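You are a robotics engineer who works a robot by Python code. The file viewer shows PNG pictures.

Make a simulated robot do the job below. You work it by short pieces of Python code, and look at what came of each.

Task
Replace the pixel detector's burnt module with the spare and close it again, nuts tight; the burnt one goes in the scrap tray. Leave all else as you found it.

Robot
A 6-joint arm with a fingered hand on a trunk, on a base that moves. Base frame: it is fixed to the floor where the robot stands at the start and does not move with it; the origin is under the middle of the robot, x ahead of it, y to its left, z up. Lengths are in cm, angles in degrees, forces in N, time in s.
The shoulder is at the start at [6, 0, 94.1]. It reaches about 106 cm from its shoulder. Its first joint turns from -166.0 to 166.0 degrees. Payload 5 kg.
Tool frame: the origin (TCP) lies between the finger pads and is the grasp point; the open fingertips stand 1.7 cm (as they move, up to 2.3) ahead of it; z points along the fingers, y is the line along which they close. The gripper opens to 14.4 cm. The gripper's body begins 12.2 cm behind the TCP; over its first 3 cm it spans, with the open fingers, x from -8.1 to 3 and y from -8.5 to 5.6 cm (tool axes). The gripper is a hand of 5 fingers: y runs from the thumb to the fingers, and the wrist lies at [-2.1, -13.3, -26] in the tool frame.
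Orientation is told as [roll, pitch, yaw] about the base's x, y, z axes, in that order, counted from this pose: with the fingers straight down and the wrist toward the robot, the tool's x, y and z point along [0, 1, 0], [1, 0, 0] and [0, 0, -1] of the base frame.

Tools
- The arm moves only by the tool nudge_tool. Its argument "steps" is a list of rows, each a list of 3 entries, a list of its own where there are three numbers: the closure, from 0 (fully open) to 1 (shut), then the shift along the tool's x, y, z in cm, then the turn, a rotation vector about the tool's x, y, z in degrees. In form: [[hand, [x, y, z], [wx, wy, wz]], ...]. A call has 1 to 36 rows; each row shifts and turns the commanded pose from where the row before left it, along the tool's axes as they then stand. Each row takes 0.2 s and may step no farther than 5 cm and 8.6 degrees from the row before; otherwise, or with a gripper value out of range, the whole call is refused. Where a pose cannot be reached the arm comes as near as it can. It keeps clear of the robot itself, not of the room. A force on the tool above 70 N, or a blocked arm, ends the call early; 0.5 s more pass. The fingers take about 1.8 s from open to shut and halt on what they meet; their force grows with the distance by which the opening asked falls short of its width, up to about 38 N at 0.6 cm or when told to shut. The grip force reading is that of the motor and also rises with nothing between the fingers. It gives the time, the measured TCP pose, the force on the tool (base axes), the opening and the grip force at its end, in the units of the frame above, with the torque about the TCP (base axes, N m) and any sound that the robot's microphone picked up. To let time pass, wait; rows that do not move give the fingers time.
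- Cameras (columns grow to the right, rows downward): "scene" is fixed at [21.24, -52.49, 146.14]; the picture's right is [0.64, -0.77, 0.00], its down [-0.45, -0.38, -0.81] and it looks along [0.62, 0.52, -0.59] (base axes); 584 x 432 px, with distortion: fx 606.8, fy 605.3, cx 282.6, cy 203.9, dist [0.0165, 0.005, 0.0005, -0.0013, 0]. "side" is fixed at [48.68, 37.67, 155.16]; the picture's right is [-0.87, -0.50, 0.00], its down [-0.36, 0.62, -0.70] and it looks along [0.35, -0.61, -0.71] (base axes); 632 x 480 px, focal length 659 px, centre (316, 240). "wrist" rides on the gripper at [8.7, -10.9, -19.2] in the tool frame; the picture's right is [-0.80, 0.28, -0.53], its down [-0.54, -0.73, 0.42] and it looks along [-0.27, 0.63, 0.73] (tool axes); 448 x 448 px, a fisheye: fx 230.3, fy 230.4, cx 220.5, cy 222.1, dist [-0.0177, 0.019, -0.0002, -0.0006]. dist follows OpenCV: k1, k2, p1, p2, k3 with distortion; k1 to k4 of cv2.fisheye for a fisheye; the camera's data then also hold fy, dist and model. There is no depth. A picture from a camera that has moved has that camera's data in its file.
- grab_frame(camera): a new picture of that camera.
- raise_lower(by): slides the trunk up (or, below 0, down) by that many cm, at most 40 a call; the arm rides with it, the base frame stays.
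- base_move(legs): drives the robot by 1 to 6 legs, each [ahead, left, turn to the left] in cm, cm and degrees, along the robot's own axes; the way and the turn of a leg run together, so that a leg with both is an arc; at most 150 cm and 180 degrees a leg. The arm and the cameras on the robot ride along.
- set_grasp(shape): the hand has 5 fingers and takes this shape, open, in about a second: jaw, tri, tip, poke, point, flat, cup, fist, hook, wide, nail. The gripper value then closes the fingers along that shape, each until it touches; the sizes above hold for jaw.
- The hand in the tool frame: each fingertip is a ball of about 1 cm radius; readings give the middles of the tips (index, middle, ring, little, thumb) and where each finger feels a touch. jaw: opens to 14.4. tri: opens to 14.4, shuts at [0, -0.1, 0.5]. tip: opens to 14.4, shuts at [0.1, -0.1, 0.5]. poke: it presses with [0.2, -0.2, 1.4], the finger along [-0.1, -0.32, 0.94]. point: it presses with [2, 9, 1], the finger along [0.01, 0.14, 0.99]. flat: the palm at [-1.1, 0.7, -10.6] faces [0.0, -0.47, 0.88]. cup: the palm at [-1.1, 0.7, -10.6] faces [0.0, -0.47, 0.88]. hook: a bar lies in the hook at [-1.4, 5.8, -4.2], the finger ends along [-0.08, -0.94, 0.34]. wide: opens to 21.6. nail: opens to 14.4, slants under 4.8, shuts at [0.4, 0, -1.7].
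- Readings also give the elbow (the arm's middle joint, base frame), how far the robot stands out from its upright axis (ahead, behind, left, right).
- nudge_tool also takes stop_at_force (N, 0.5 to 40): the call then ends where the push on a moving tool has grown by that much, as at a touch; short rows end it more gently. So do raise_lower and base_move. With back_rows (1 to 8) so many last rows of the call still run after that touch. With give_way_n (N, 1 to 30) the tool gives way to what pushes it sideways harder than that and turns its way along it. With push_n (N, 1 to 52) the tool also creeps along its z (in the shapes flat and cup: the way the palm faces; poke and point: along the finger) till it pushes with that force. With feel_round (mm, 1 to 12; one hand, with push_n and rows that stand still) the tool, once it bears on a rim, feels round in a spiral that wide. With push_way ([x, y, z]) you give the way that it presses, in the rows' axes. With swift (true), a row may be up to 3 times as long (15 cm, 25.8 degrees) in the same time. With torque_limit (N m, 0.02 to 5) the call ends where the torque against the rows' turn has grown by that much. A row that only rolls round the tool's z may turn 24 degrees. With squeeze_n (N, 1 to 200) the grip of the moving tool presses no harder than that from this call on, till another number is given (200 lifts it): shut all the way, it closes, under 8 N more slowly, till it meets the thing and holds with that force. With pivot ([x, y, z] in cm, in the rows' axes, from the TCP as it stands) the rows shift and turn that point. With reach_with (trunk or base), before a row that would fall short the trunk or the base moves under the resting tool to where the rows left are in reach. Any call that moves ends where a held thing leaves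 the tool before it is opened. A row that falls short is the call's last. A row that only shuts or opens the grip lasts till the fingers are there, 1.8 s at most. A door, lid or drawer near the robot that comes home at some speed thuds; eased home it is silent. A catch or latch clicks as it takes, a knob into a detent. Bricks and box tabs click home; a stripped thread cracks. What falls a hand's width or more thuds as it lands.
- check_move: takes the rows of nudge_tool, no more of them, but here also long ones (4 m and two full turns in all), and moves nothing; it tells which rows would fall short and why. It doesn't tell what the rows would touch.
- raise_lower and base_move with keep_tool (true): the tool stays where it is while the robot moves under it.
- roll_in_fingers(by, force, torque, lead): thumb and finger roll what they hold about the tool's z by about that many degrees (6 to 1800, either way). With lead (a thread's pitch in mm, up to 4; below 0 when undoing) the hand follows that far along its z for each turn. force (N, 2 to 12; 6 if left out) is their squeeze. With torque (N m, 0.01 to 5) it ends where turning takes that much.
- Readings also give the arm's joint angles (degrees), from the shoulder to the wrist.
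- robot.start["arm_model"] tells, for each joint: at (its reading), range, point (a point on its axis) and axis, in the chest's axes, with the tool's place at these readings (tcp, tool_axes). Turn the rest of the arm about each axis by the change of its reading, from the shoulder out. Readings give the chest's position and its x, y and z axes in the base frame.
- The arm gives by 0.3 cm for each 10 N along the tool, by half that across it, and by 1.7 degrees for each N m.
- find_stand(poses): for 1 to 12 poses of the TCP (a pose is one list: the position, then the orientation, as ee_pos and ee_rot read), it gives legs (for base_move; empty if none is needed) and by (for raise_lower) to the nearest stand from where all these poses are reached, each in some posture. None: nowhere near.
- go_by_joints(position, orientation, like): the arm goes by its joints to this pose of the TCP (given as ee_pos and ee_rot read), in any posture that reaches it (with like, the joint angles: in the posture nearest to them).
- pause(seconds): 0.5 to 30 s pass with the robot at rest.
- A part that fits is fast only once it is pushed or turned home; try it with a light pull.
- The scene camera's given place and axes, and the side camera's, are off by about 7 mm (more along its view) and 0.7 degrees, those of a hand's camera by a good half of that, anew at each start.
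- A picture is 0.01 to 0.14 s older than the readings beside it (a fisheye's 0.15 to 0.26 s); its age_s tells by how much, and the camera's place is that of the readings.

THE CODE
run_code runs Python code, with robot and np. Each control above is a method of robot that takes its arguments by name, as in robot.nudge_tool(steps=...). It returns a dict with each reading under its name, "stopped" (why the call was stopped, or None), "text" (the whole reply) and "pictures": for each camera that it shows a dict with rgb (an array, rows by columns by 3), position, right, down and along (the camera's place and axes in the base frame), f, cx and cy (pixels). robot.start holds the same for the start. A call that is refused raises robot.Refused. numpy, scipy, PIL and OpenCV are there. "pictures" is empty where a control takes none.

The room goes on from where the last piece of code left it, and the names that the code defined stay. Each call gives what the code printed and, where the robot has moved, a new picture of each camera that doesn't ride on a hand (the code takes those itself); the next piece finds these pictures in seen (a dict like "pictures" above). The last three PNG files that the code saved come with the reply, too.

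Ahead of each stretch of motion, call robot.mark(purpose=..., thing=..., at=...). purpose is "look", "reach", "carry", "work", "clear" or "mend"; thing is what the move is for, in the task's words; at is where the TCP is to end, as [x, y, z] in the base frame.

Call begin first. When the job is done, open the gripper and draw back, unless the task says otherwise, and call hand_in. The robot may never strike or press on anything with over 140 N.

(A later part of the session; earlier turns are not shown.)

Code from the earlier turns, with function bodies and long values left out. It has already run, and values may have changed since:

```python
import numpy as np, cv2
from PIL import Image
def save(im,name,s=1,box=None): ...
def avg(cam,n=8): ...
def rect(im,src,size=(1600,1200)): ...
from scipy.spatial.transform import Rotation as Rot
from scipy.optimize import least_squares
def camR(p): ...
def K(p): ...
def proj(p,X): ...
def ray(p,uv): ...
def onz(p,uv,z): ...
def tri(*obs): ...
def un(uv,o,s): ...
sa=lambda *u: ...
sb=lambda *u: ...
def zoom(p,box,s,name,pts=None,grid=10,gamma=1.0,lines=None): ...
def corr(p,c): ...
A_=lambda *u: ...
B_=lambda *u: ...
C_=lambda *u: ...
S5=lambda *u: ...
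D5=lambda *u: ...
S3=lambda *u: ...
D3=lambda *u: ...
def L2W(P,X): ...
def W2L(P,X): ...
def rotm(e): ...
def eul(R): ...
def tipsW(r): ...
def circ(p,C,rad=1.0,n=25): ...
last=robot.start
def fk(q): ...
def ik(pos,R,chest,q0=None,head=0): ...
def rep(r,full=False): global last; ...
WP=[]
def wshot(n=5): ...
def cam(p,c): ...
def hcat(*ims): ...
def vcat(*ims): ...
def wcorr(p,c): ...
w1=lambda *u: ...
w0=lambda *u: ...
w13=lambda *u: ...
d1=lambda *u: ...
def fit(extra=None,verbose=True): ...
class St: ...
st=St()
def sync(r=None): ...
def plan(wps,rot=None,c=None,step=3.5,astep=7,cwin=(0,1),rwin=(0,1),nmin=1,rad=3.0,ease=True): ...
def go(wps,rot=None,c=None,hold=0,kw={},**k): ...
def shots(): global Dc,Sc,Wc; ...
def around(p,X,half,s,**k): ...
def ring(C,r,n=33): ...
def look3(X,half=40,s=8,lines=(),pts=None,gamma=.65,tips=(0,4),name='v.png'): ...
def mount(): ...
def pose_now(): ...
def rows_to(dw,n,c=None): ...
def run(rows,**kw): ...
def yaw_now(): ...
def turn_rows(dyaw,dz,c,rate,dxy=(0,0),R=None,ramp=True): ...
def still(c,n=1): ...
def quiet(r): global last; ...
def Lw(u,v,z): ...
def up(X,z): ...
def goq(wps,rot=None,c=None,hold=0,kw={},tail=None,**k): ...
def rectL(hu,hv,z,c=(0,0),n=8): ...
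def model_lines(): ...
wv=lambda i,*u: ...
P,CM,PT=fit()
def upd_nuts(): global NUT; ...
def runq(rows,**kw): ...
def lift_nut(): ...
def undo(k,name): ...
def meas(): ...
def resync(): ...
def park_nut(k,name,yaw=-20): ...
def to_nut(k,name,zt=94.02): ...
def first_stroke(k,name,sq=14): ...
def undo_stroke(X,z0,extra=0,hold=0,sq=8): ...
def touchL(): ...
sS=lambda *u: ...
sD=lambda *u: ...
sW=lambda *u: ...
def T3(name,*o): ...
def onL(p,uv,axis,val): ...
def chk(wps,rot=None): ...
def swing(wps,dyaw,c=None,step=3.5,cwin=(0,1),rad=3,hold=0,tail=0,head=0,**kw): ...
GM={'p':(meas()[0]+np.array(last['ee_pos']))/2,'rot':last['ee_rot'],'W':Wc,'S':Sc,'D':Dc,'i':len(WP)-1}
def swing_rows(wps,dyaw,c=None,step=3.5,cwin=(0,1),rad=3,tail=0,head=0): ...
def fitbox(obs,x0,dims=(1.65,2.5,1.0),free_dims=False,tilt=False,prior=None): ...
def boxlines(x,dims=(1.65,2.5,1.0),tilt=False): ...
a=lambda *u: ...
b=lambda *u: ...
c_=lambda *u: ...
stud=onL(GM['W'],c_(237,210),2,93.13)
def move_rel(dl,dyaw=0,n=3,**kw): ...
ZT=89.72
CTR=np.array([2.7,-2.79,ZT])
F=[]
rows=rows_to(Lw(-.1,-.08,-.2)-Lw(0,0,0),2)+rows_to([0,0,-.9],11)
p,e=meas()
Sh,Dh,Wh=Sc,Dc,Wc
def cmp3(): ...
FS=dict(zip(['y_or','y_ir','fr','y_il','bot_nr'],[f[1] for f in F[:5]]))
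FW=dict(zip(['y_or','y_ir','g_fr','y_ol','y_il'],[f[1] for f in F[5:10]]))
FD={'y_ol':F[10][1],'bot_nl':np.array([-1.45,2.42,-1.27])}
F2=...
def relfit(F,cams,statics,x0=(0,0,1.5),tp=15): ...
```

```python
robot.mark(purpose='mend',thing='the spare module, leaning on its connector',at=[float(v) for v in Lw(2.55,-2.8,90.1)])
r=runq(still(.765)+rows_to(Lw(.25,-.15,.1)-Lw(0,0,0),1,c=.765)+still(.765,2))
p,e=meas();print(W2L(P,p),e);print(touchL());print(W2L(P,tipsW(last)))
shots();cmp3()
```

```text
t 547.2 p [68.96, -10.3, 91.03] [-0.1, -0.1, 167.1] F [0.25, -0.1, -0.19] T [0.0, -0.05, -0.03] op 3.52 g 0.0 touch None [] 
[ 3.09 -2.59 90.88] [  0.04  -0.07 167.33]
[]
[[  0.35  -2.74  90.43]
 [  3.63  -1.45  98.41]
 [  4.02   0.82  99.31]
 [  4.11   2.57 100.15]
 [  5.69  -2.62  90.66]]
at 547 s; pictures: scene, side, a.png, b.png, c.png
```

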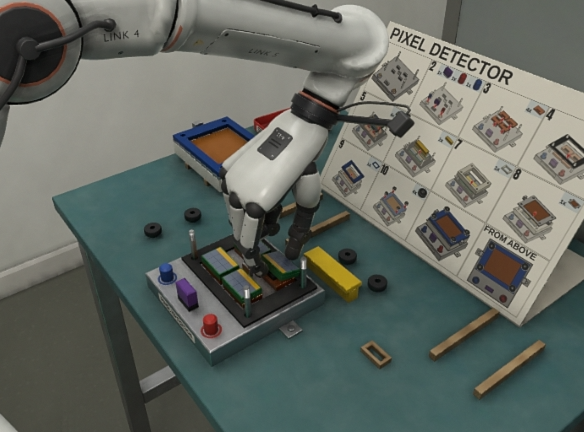

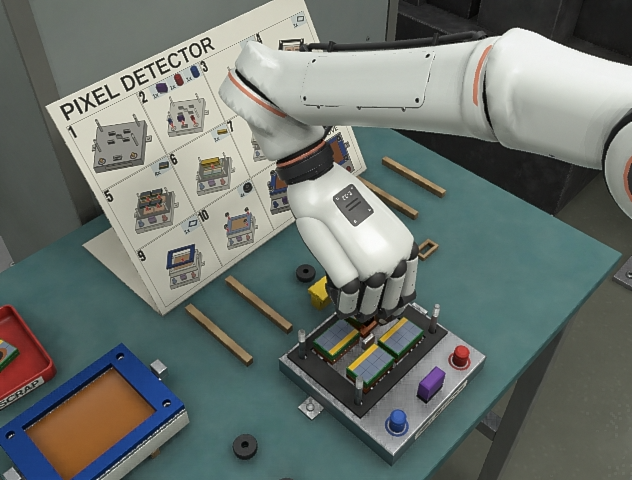

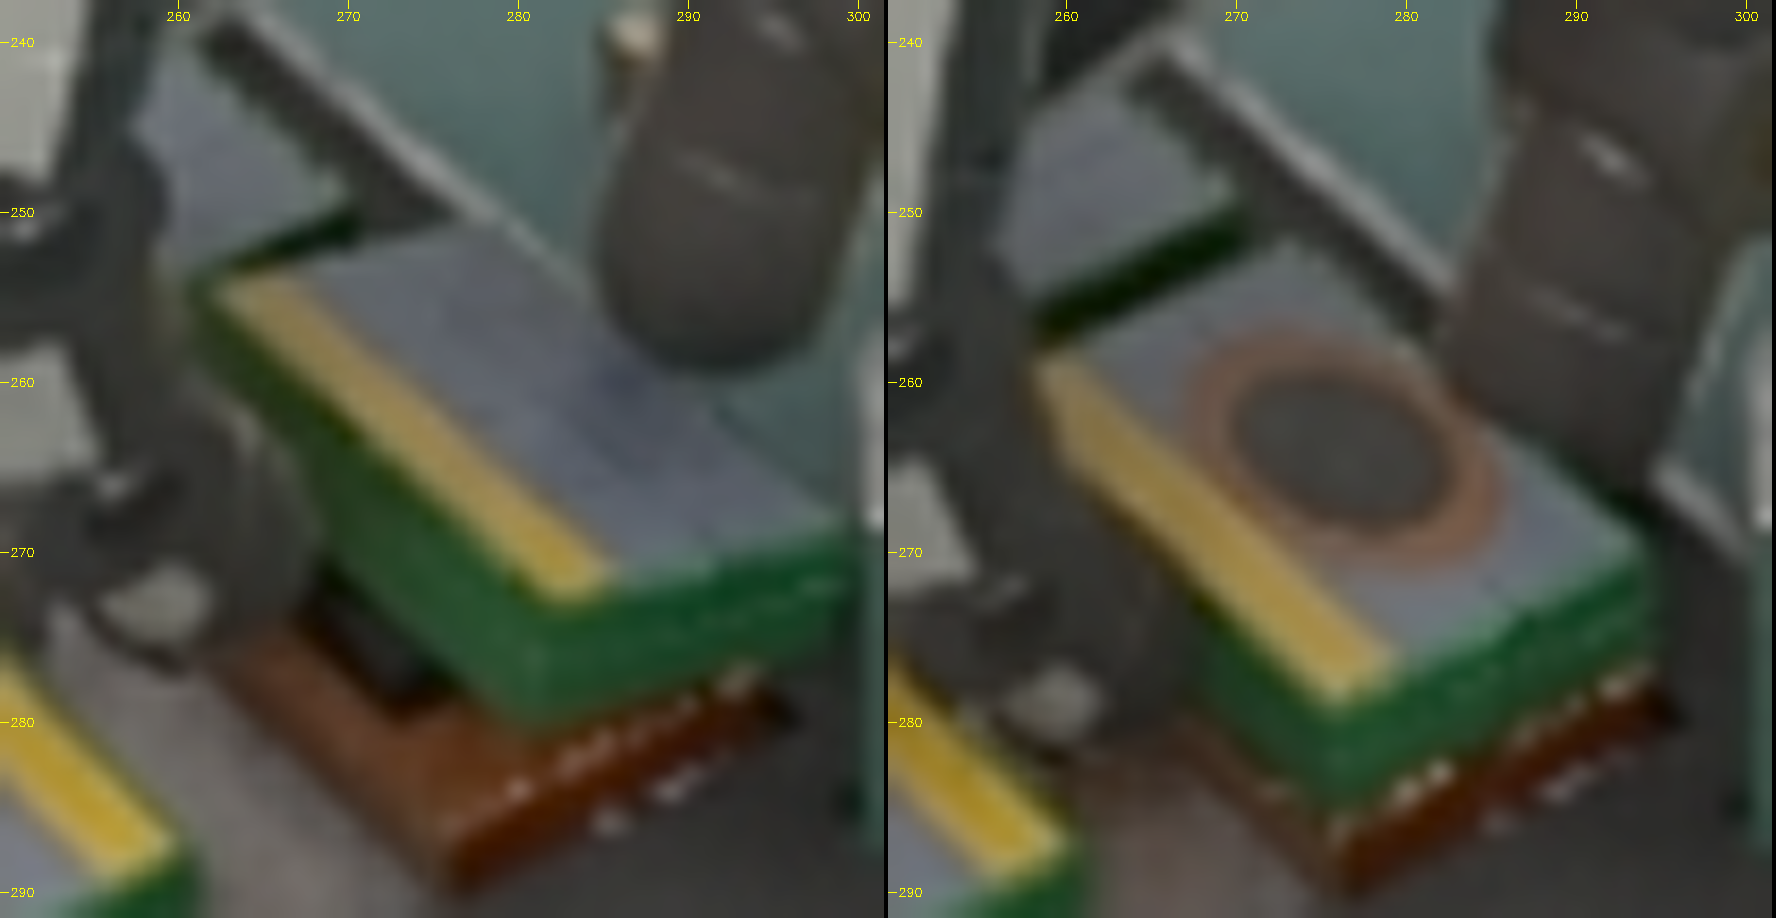

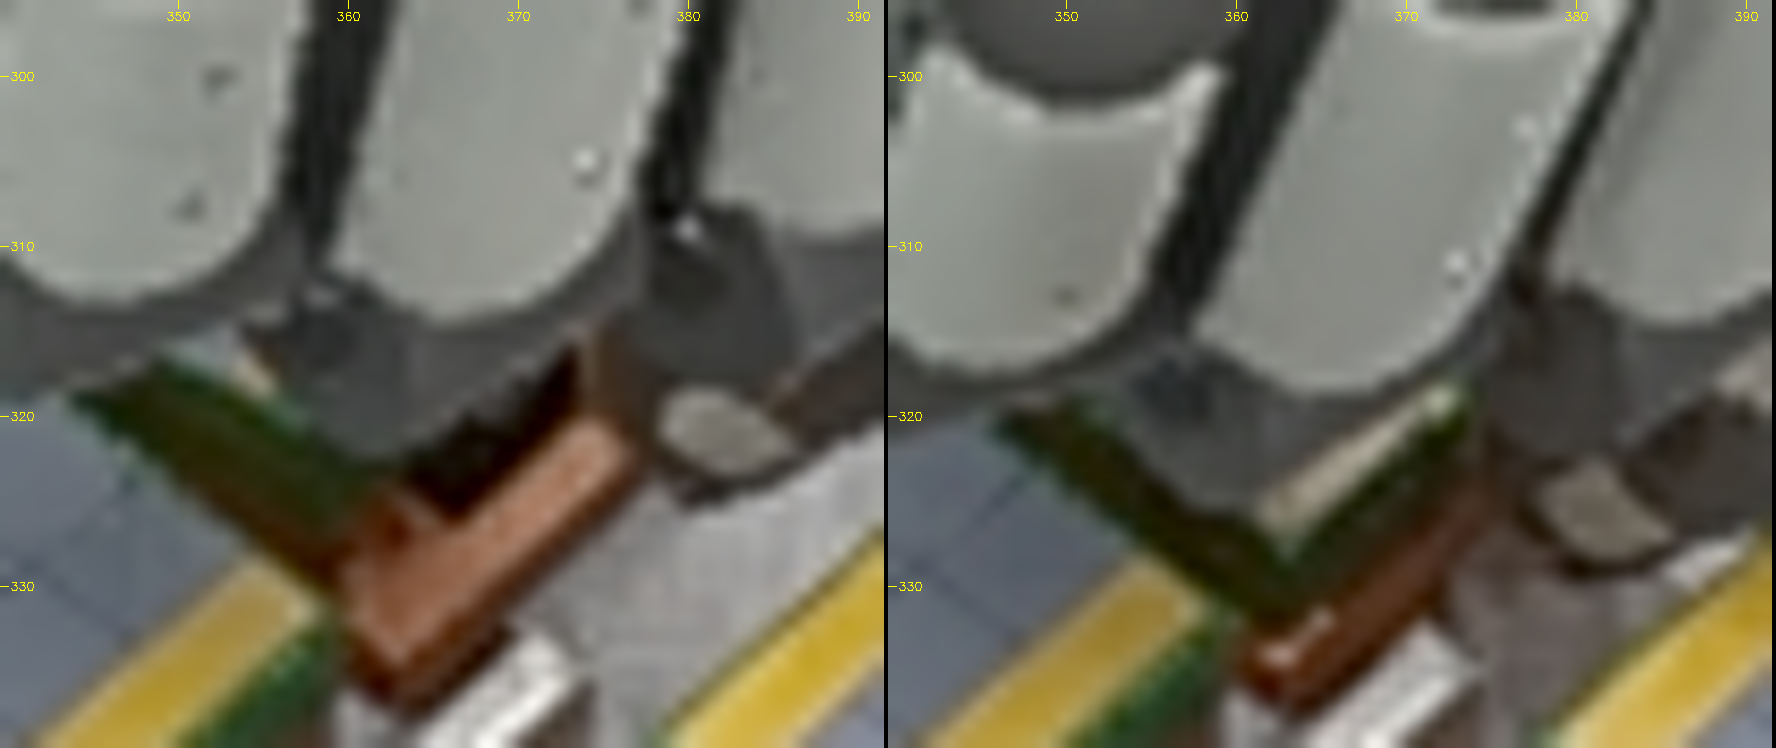

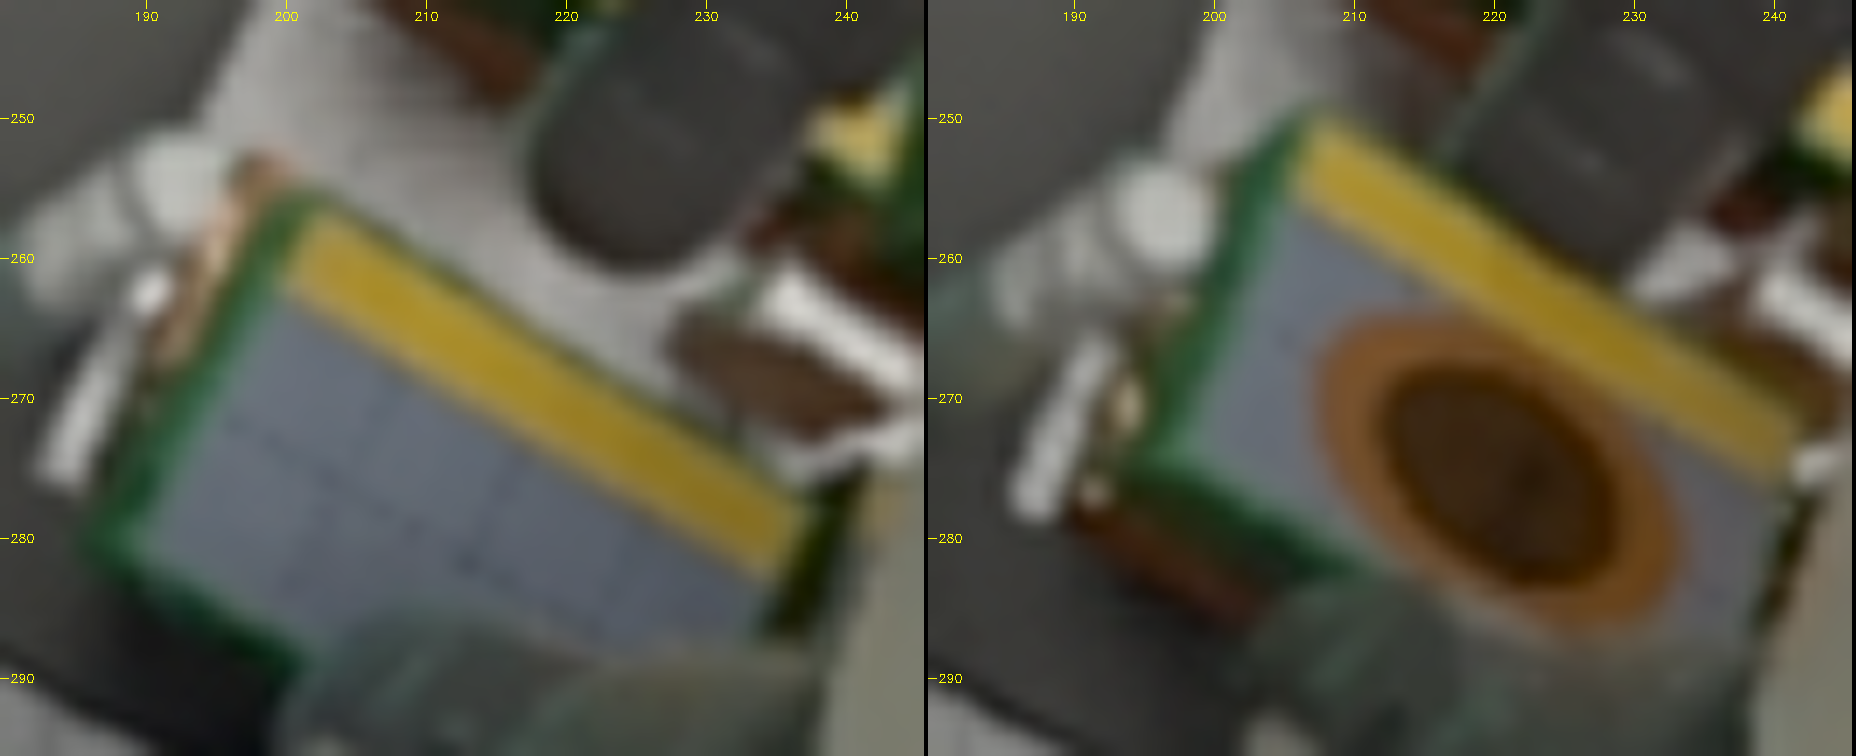

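```python
F2=[('S',FS['y_or'],a(567,608)),('S',FS['y_ir'],a(622,580)),('S',FS['fr'],a(862,522)),('S',FS['y_il'],a(285,265)),('S',FS['bot_nr'],a(535,730)),
('W',FW['y_or'],c_(318,210)),('W',FW['y_ir'],c_(280,292)),('W',FW['g_fr'],c_(140,545)),('W',FW['y_ol'],c_(808,518)),('W',FW['y_il'],c_(773,588))]
x=relfit(F2,{'S':Sc,'D':Dc,'W':Wc},[(stud,c_(180,180))])
# blade, from the pictures taken while the socket was bare
zoom(cam(dict(rgb=Dh['rgb']),'D'),(340,296,392,340),4,None)
Wb=wcorr(WP[GM['i']+1],CM['wc'])
print('blade top near-right/far-left (scene):',[onL(CM['S'],un(u,(232,240),18),2,z) for z in (88.8,88.95) for u in ((752,690),(628,485),(575,515),(800,660))])
print('blade foot',onL(CM['S'],un((752,728),(232,240),18),2,88.38))
```

```text
shift [1.06 0.02 0.16] rot [ 1.14 11.15  0.53] camoff [ 0.02 -0.    0.04] sd [0.02 0.03 0.04 0.63 1.21 0.36] rms 0.49
near top, far top, near bottom, far bottom: [[2.22, -2.79, 90.09], [5.36, -2.76, 89.47], [1.99, -2.77, 88.91], [5.13, -2.74, 88.29]]
blade top near-right/far-left (scene): [array([ 1.69, -3.98, 88.8 ]), array([ 2.26, -1.5 , 88.8 ]), array([ 1.73, -1.54, 88.8 ]), array([ 2.17, -3.93, 88.8 ]), array([ 1.6 , -4.11, 88.95]), array([ 2.17, -1.64, 88.95]), array([ 1.64, -1.68, 88.95]), array([ 2.08, -4.06, 88.95])]
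blade foot [ 1.69 -3.95 88.38]
at 547 s; pictures: none, as the robot has not moved
```

```python
p=(meas()[0]+np.array(last['ee_pos']))/2
d=Lw(3.75,-2.78,p[2])-p
r=runq(rows_to(d,3)+rows_to([0,0,90.08-p[2]],5)+still(st.c,1),stop_at_force=2.5)
p,e=meas();print(W2L(P,p),e);print(touchL());print(W2L(P,tipsW(last)))
if not r['stopped']:
    r=runq(rows_to(Lw(-.75,0,.03)-Lw(0,0,0),10)+still(st.c,1),stop_at_force=3)
    p,e=meas();print(W2L(P,p),e);print(touchL());print(W2L(P,tipsW(last)))
shots();cmp3()
```

```text
t 549.7 p [69.62, -10.7, 90.37] [-0.1, -0.2, 167.1] F [-0.6, -0.2, 2.0] T [0.02, 0.0, -0.02] op 3.22 g 0.0 touch [[0.0, 2.18, 1.15], None, None, None, None] [] stopped in row 9: the force on the tool changed by as much as was aske
[ 3.93 -2.81 90.55] [ -0.03  -0.2  167.2 ]
[[1.59, -2.97, 89.23], None, None, None, None]
[[ 0.89 -3.05 89.75]
 [ 4.3  -1.72 97.13]
 [ 4.64  0.6  98.29]
 [ 4.87  2.14 99.18]
 [ 6.55 -2.87 89.87]]
at 550 s; pictures: scene, side, a.png, b.png, c.png
```

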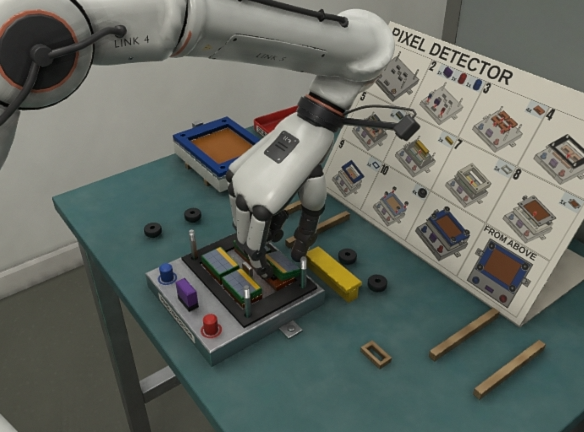

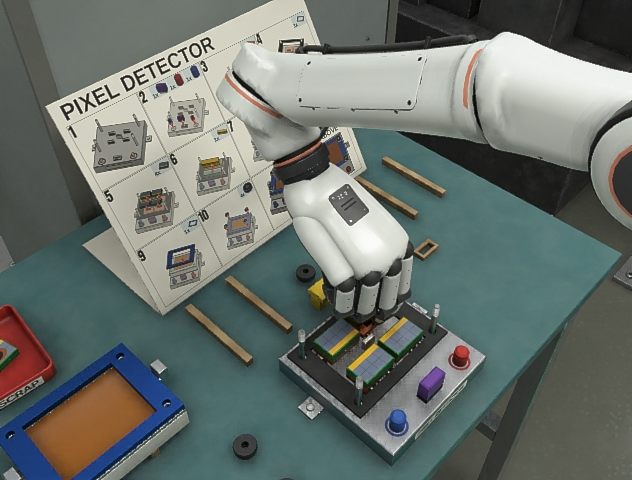

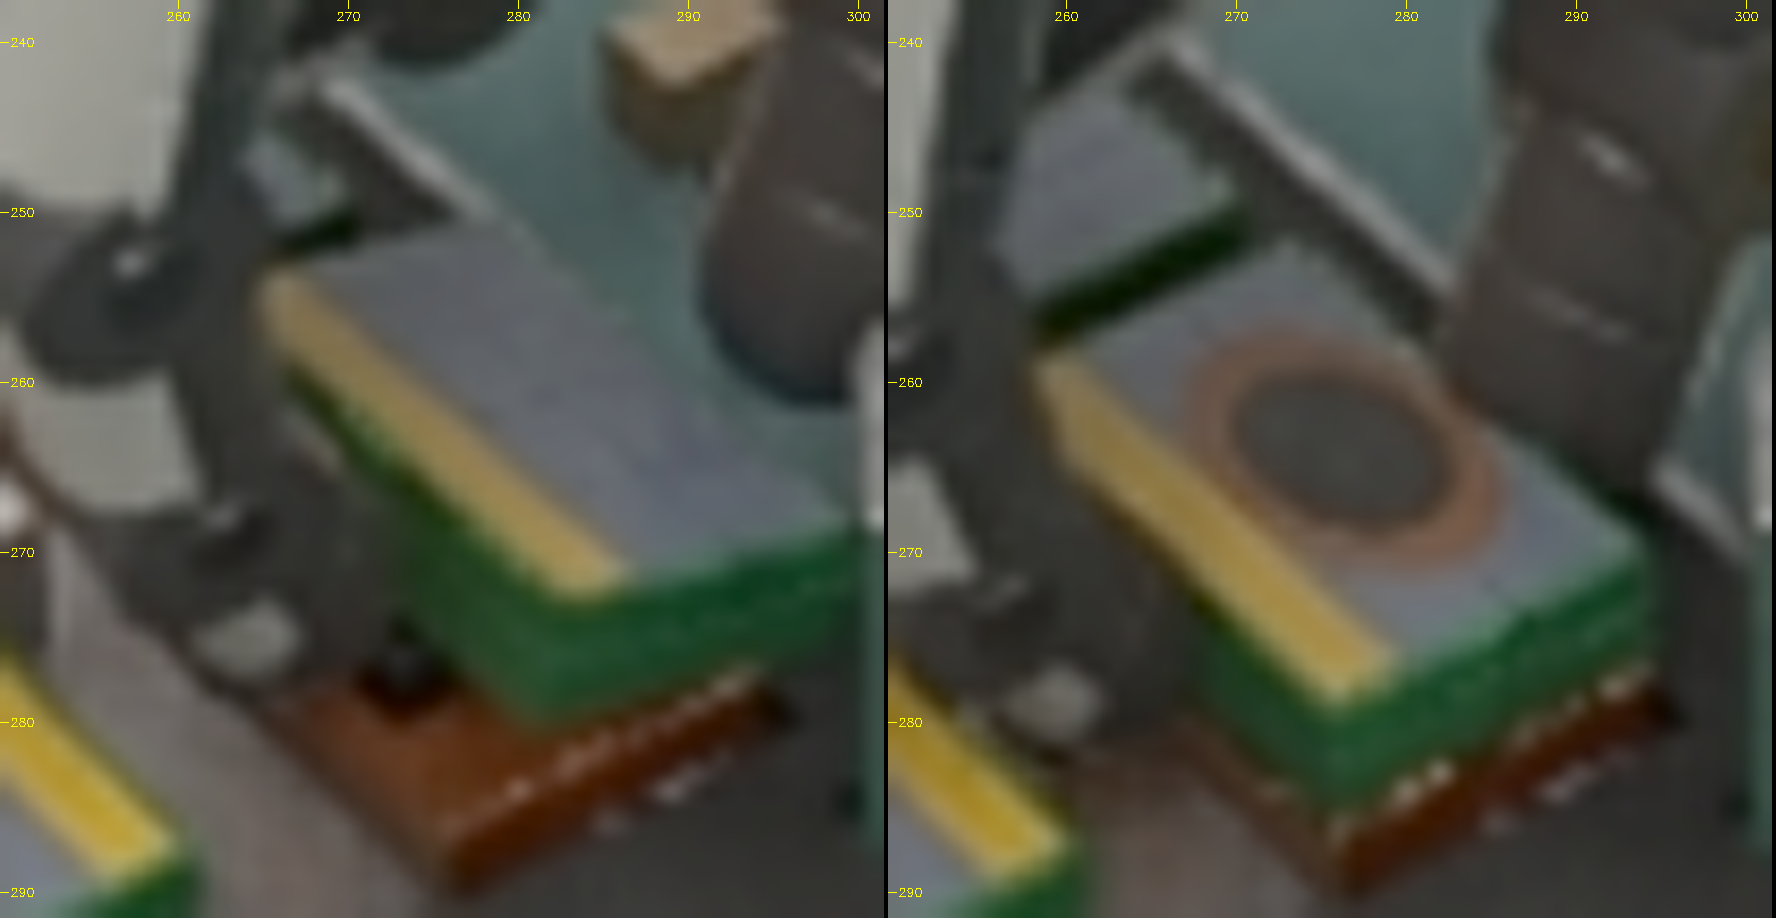

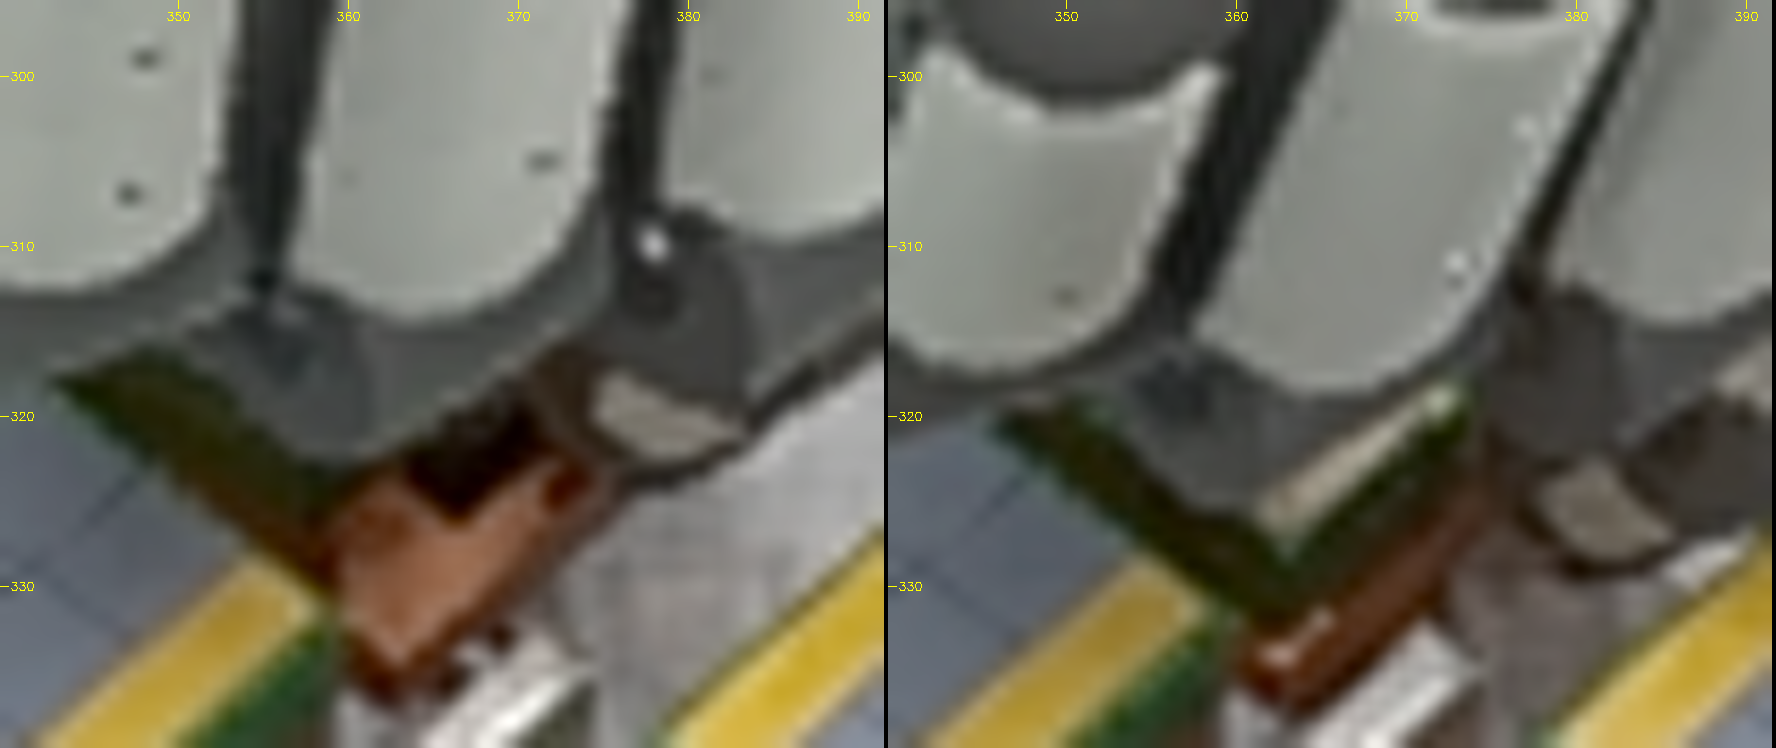

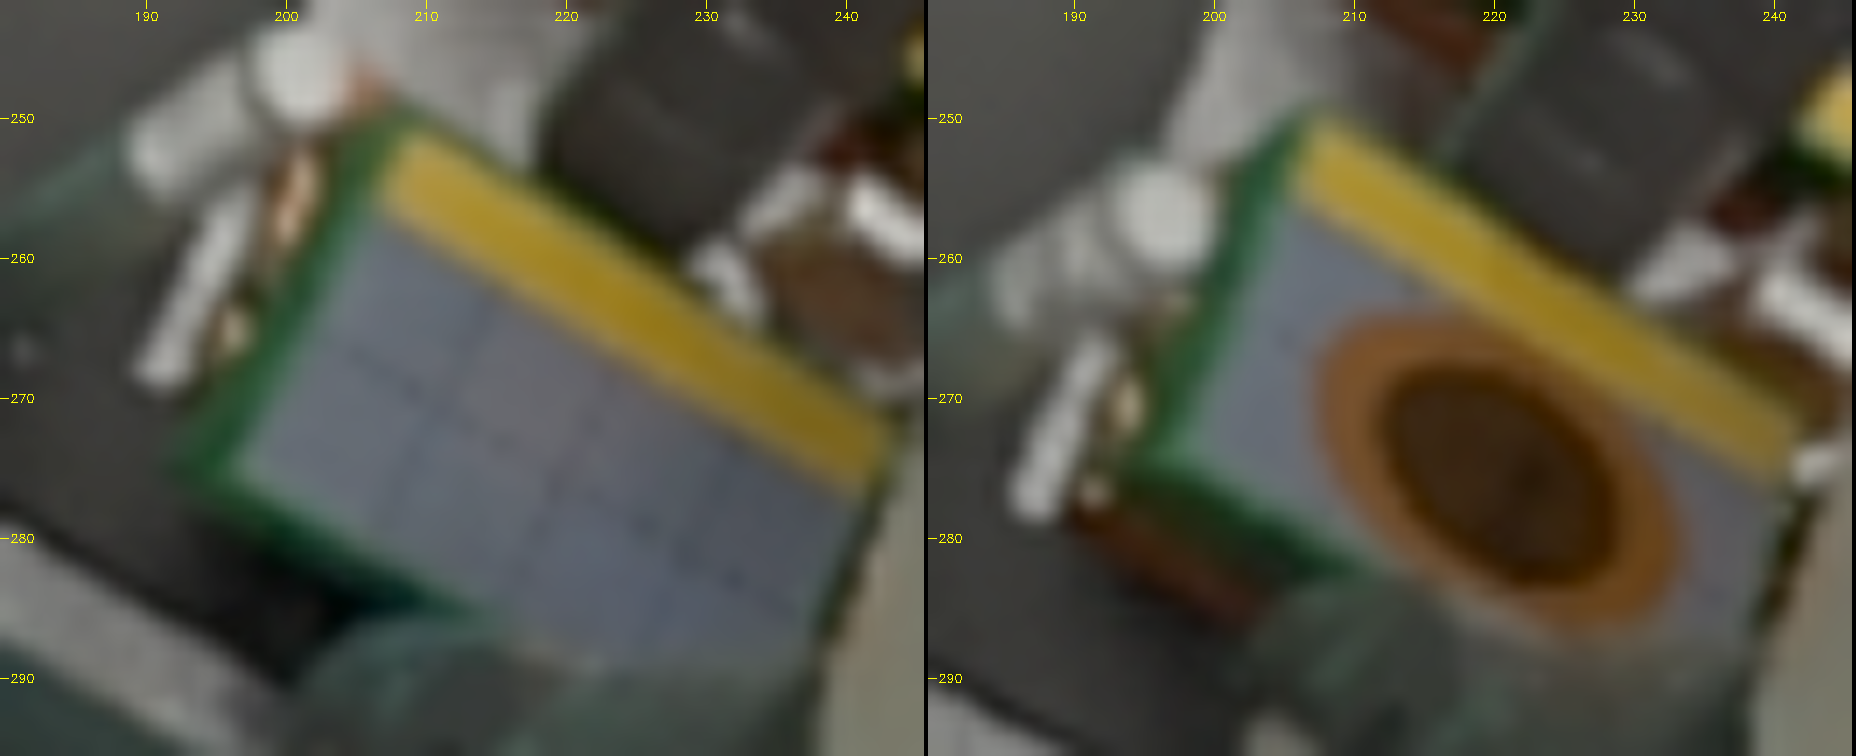

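```python
r=runq(rows_to(Lw(-.3,.04,-.27)-Lw(0,0,0),4)+rows_to(Lw(-.55,.02,0)-Lw(0,0,0),8)+still(st.c,1),stop_at_force=4)
p,e=meas();print(W2L(P,p),e);print(touchL());print(W2L(P,tipsW(last)))
shots();cmp3()
```

```text
t 552.5 p [68.9, -10.49, 90.09] [-0.1, 0.0, 167.1] F [0.2, 0.6, 0.1] T [-0.01, -0.07, -0.02] op 3.67 g 0.0 touch None [] 
[ 3.15 -2.85 90.02] [ -0.05   0.02 167.28]
[]
[[ 0.44 -2.92 89.65]
 [ 3.48 -1.65 96.76]
 [ 3.86  0.62 98.02]
 [ 4.09  2.17 98.91]
 [ 5.99 -2.81 89.71]]
at 553 s; pictures: scene, side, a.png, b.png, c.png
```

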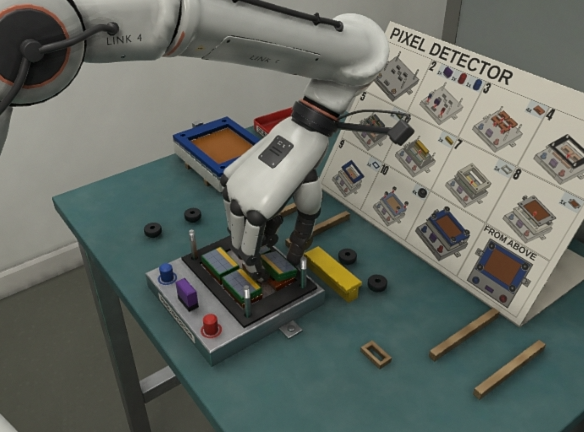

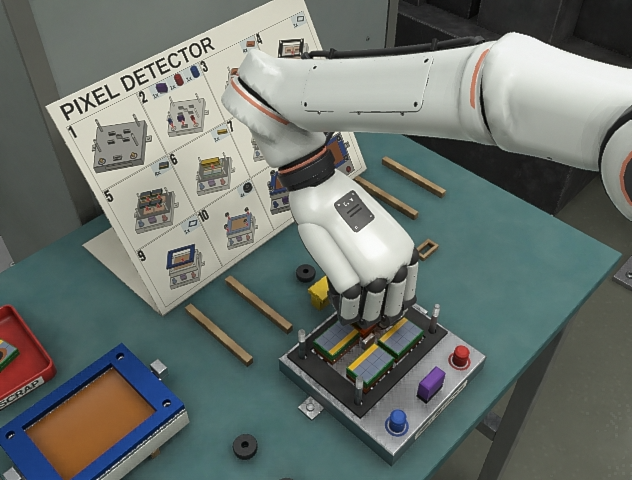

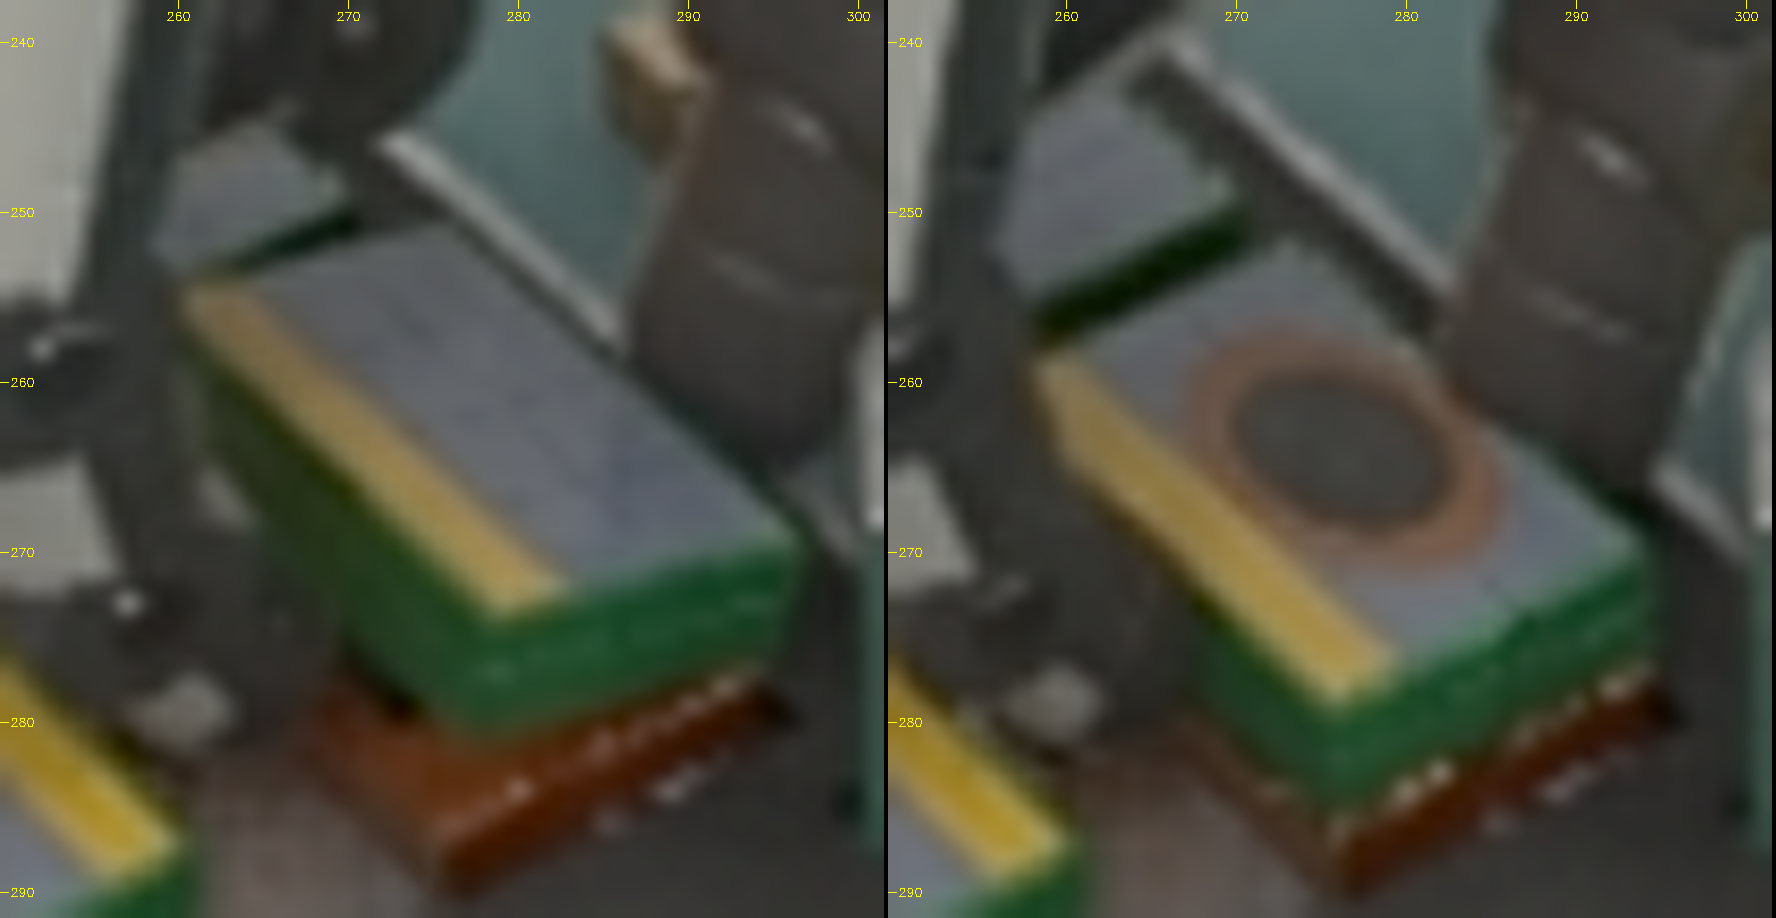

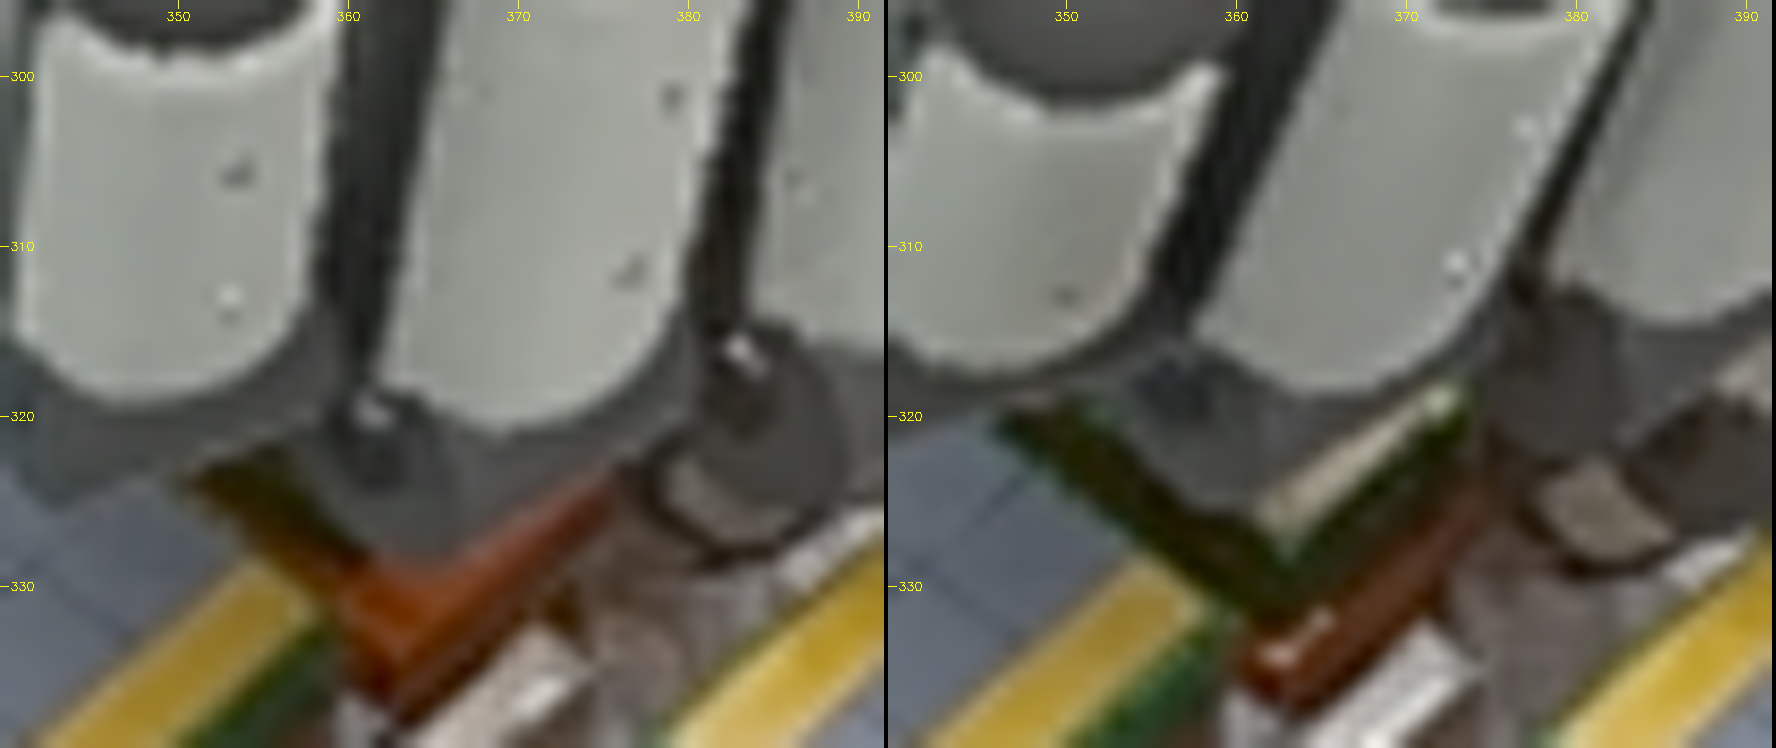

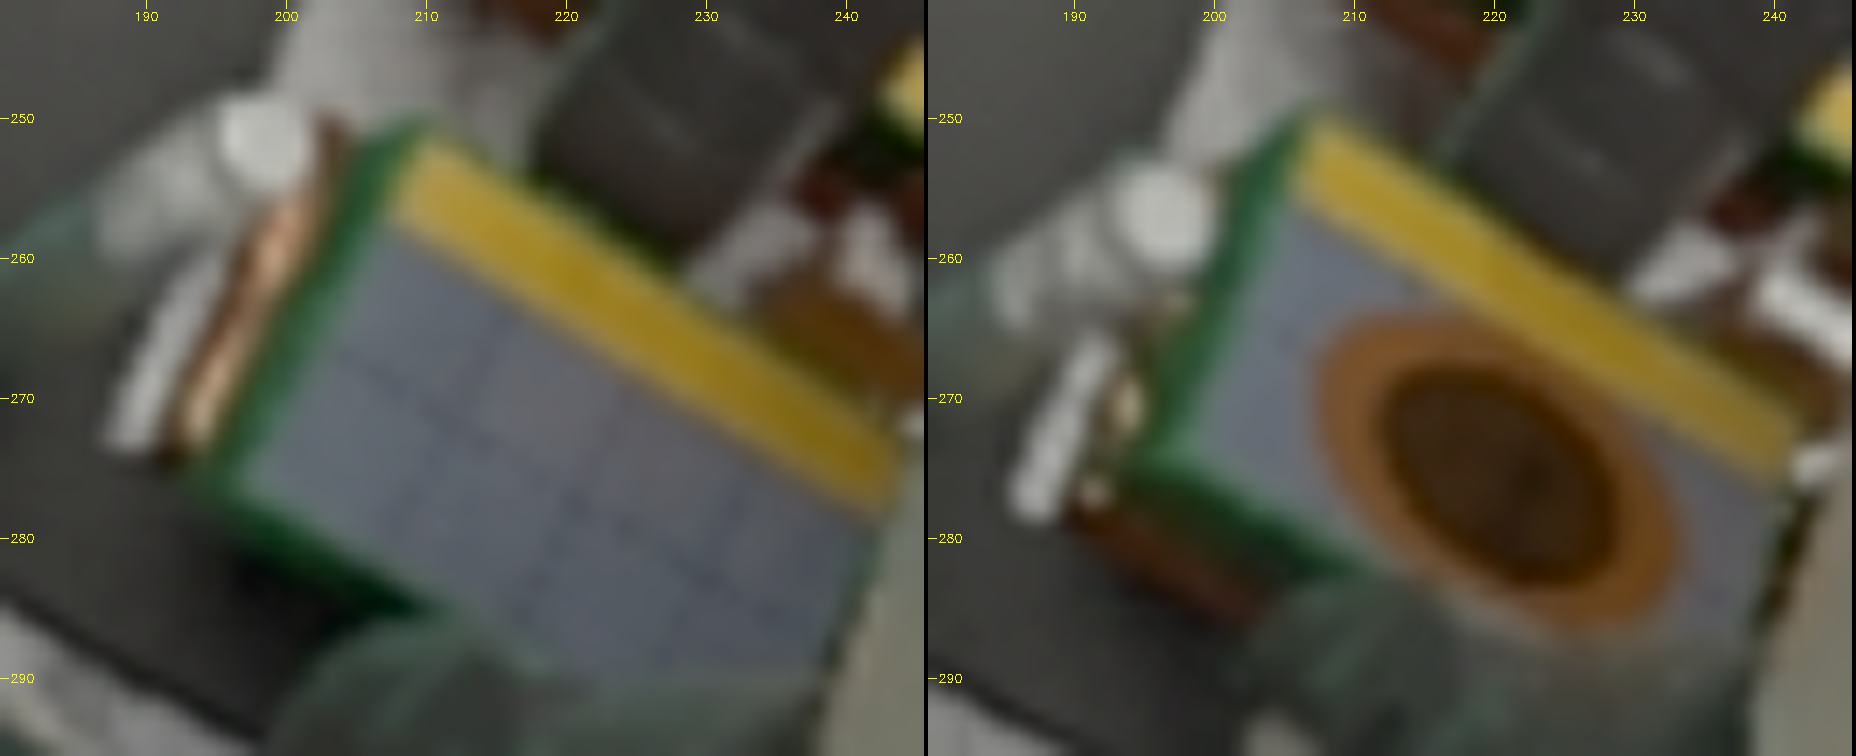

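```python
F2=[('S',FS['y_or'],a(505,618)),('S',FS['y_ir'],a(570,595)),('S',FS['fr'],a(805,540)),('S',FS['y_il'],a(240,280)),('S',FS['bot_nr'],a(482,745)),
('W',FW['y_or'],c_(432,130)),('W',FW['y_ir'],c_(385,215)),('W',FW['g_fr'],c_(240,480)),('W',FW['y_il'],c_(878,522))]
x=relfit(F2,{'S':Sc,'D':Dc,'W':Wc},[(stud,c_(265,143))])
```

```text
shift [0.6  0.09 0.18] rot [ 0.77 12.98  0.26] camoff [0.04 0.11 0.03] sd [0.02 0.03 0.04 0.66 1.2  0.43] rms 0.56
near top, far top, near bottom, far bottom: [[1.76, -2.7, 90.15], [4.88, -2.69, 89.43], [1.49, -2.69, 88.98], [4.61, -2.67, 88.26]]
at 553 s; pictures: none, as the robot has not moved
```

```python
r=runq(rows_to(Lw(-.42,-.05,0)-Lw(0,0,0),8)+still(st.c,1),stop_at_force=2.5)
p,e=meas();print(W2L(P,p),e);print(touchL());print(W2L(P,tipsW(last)))
shots();cmp3()
```

```text
t 554.8 p [68.53, -10.27, 90.06] [-0.1, -0.1, 167.1] F [1.5, 0.1, -0.2] T [0.01, -0.02, 0.01] op 3.48 g 0.2 touch [[0.13, 3.81, 0.4], None, None, None, None] [] 
[ 2.77 -2.83 90.08] [ -0.07  -0.17 167.28]
[[-1.2, -2.99, 89.67], None, None, None, None]
[[-0.02 -2.83 89.5 ]
 [ 3.08 -1.53 96.73]
 [ 3.46  0.75 97.98]
 [ 3.7   2.29 98.88]
 [ 5.58 -2.69 89.67]]
at 555 s; pictures: scene, side, a.png, b.png, c.png
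```

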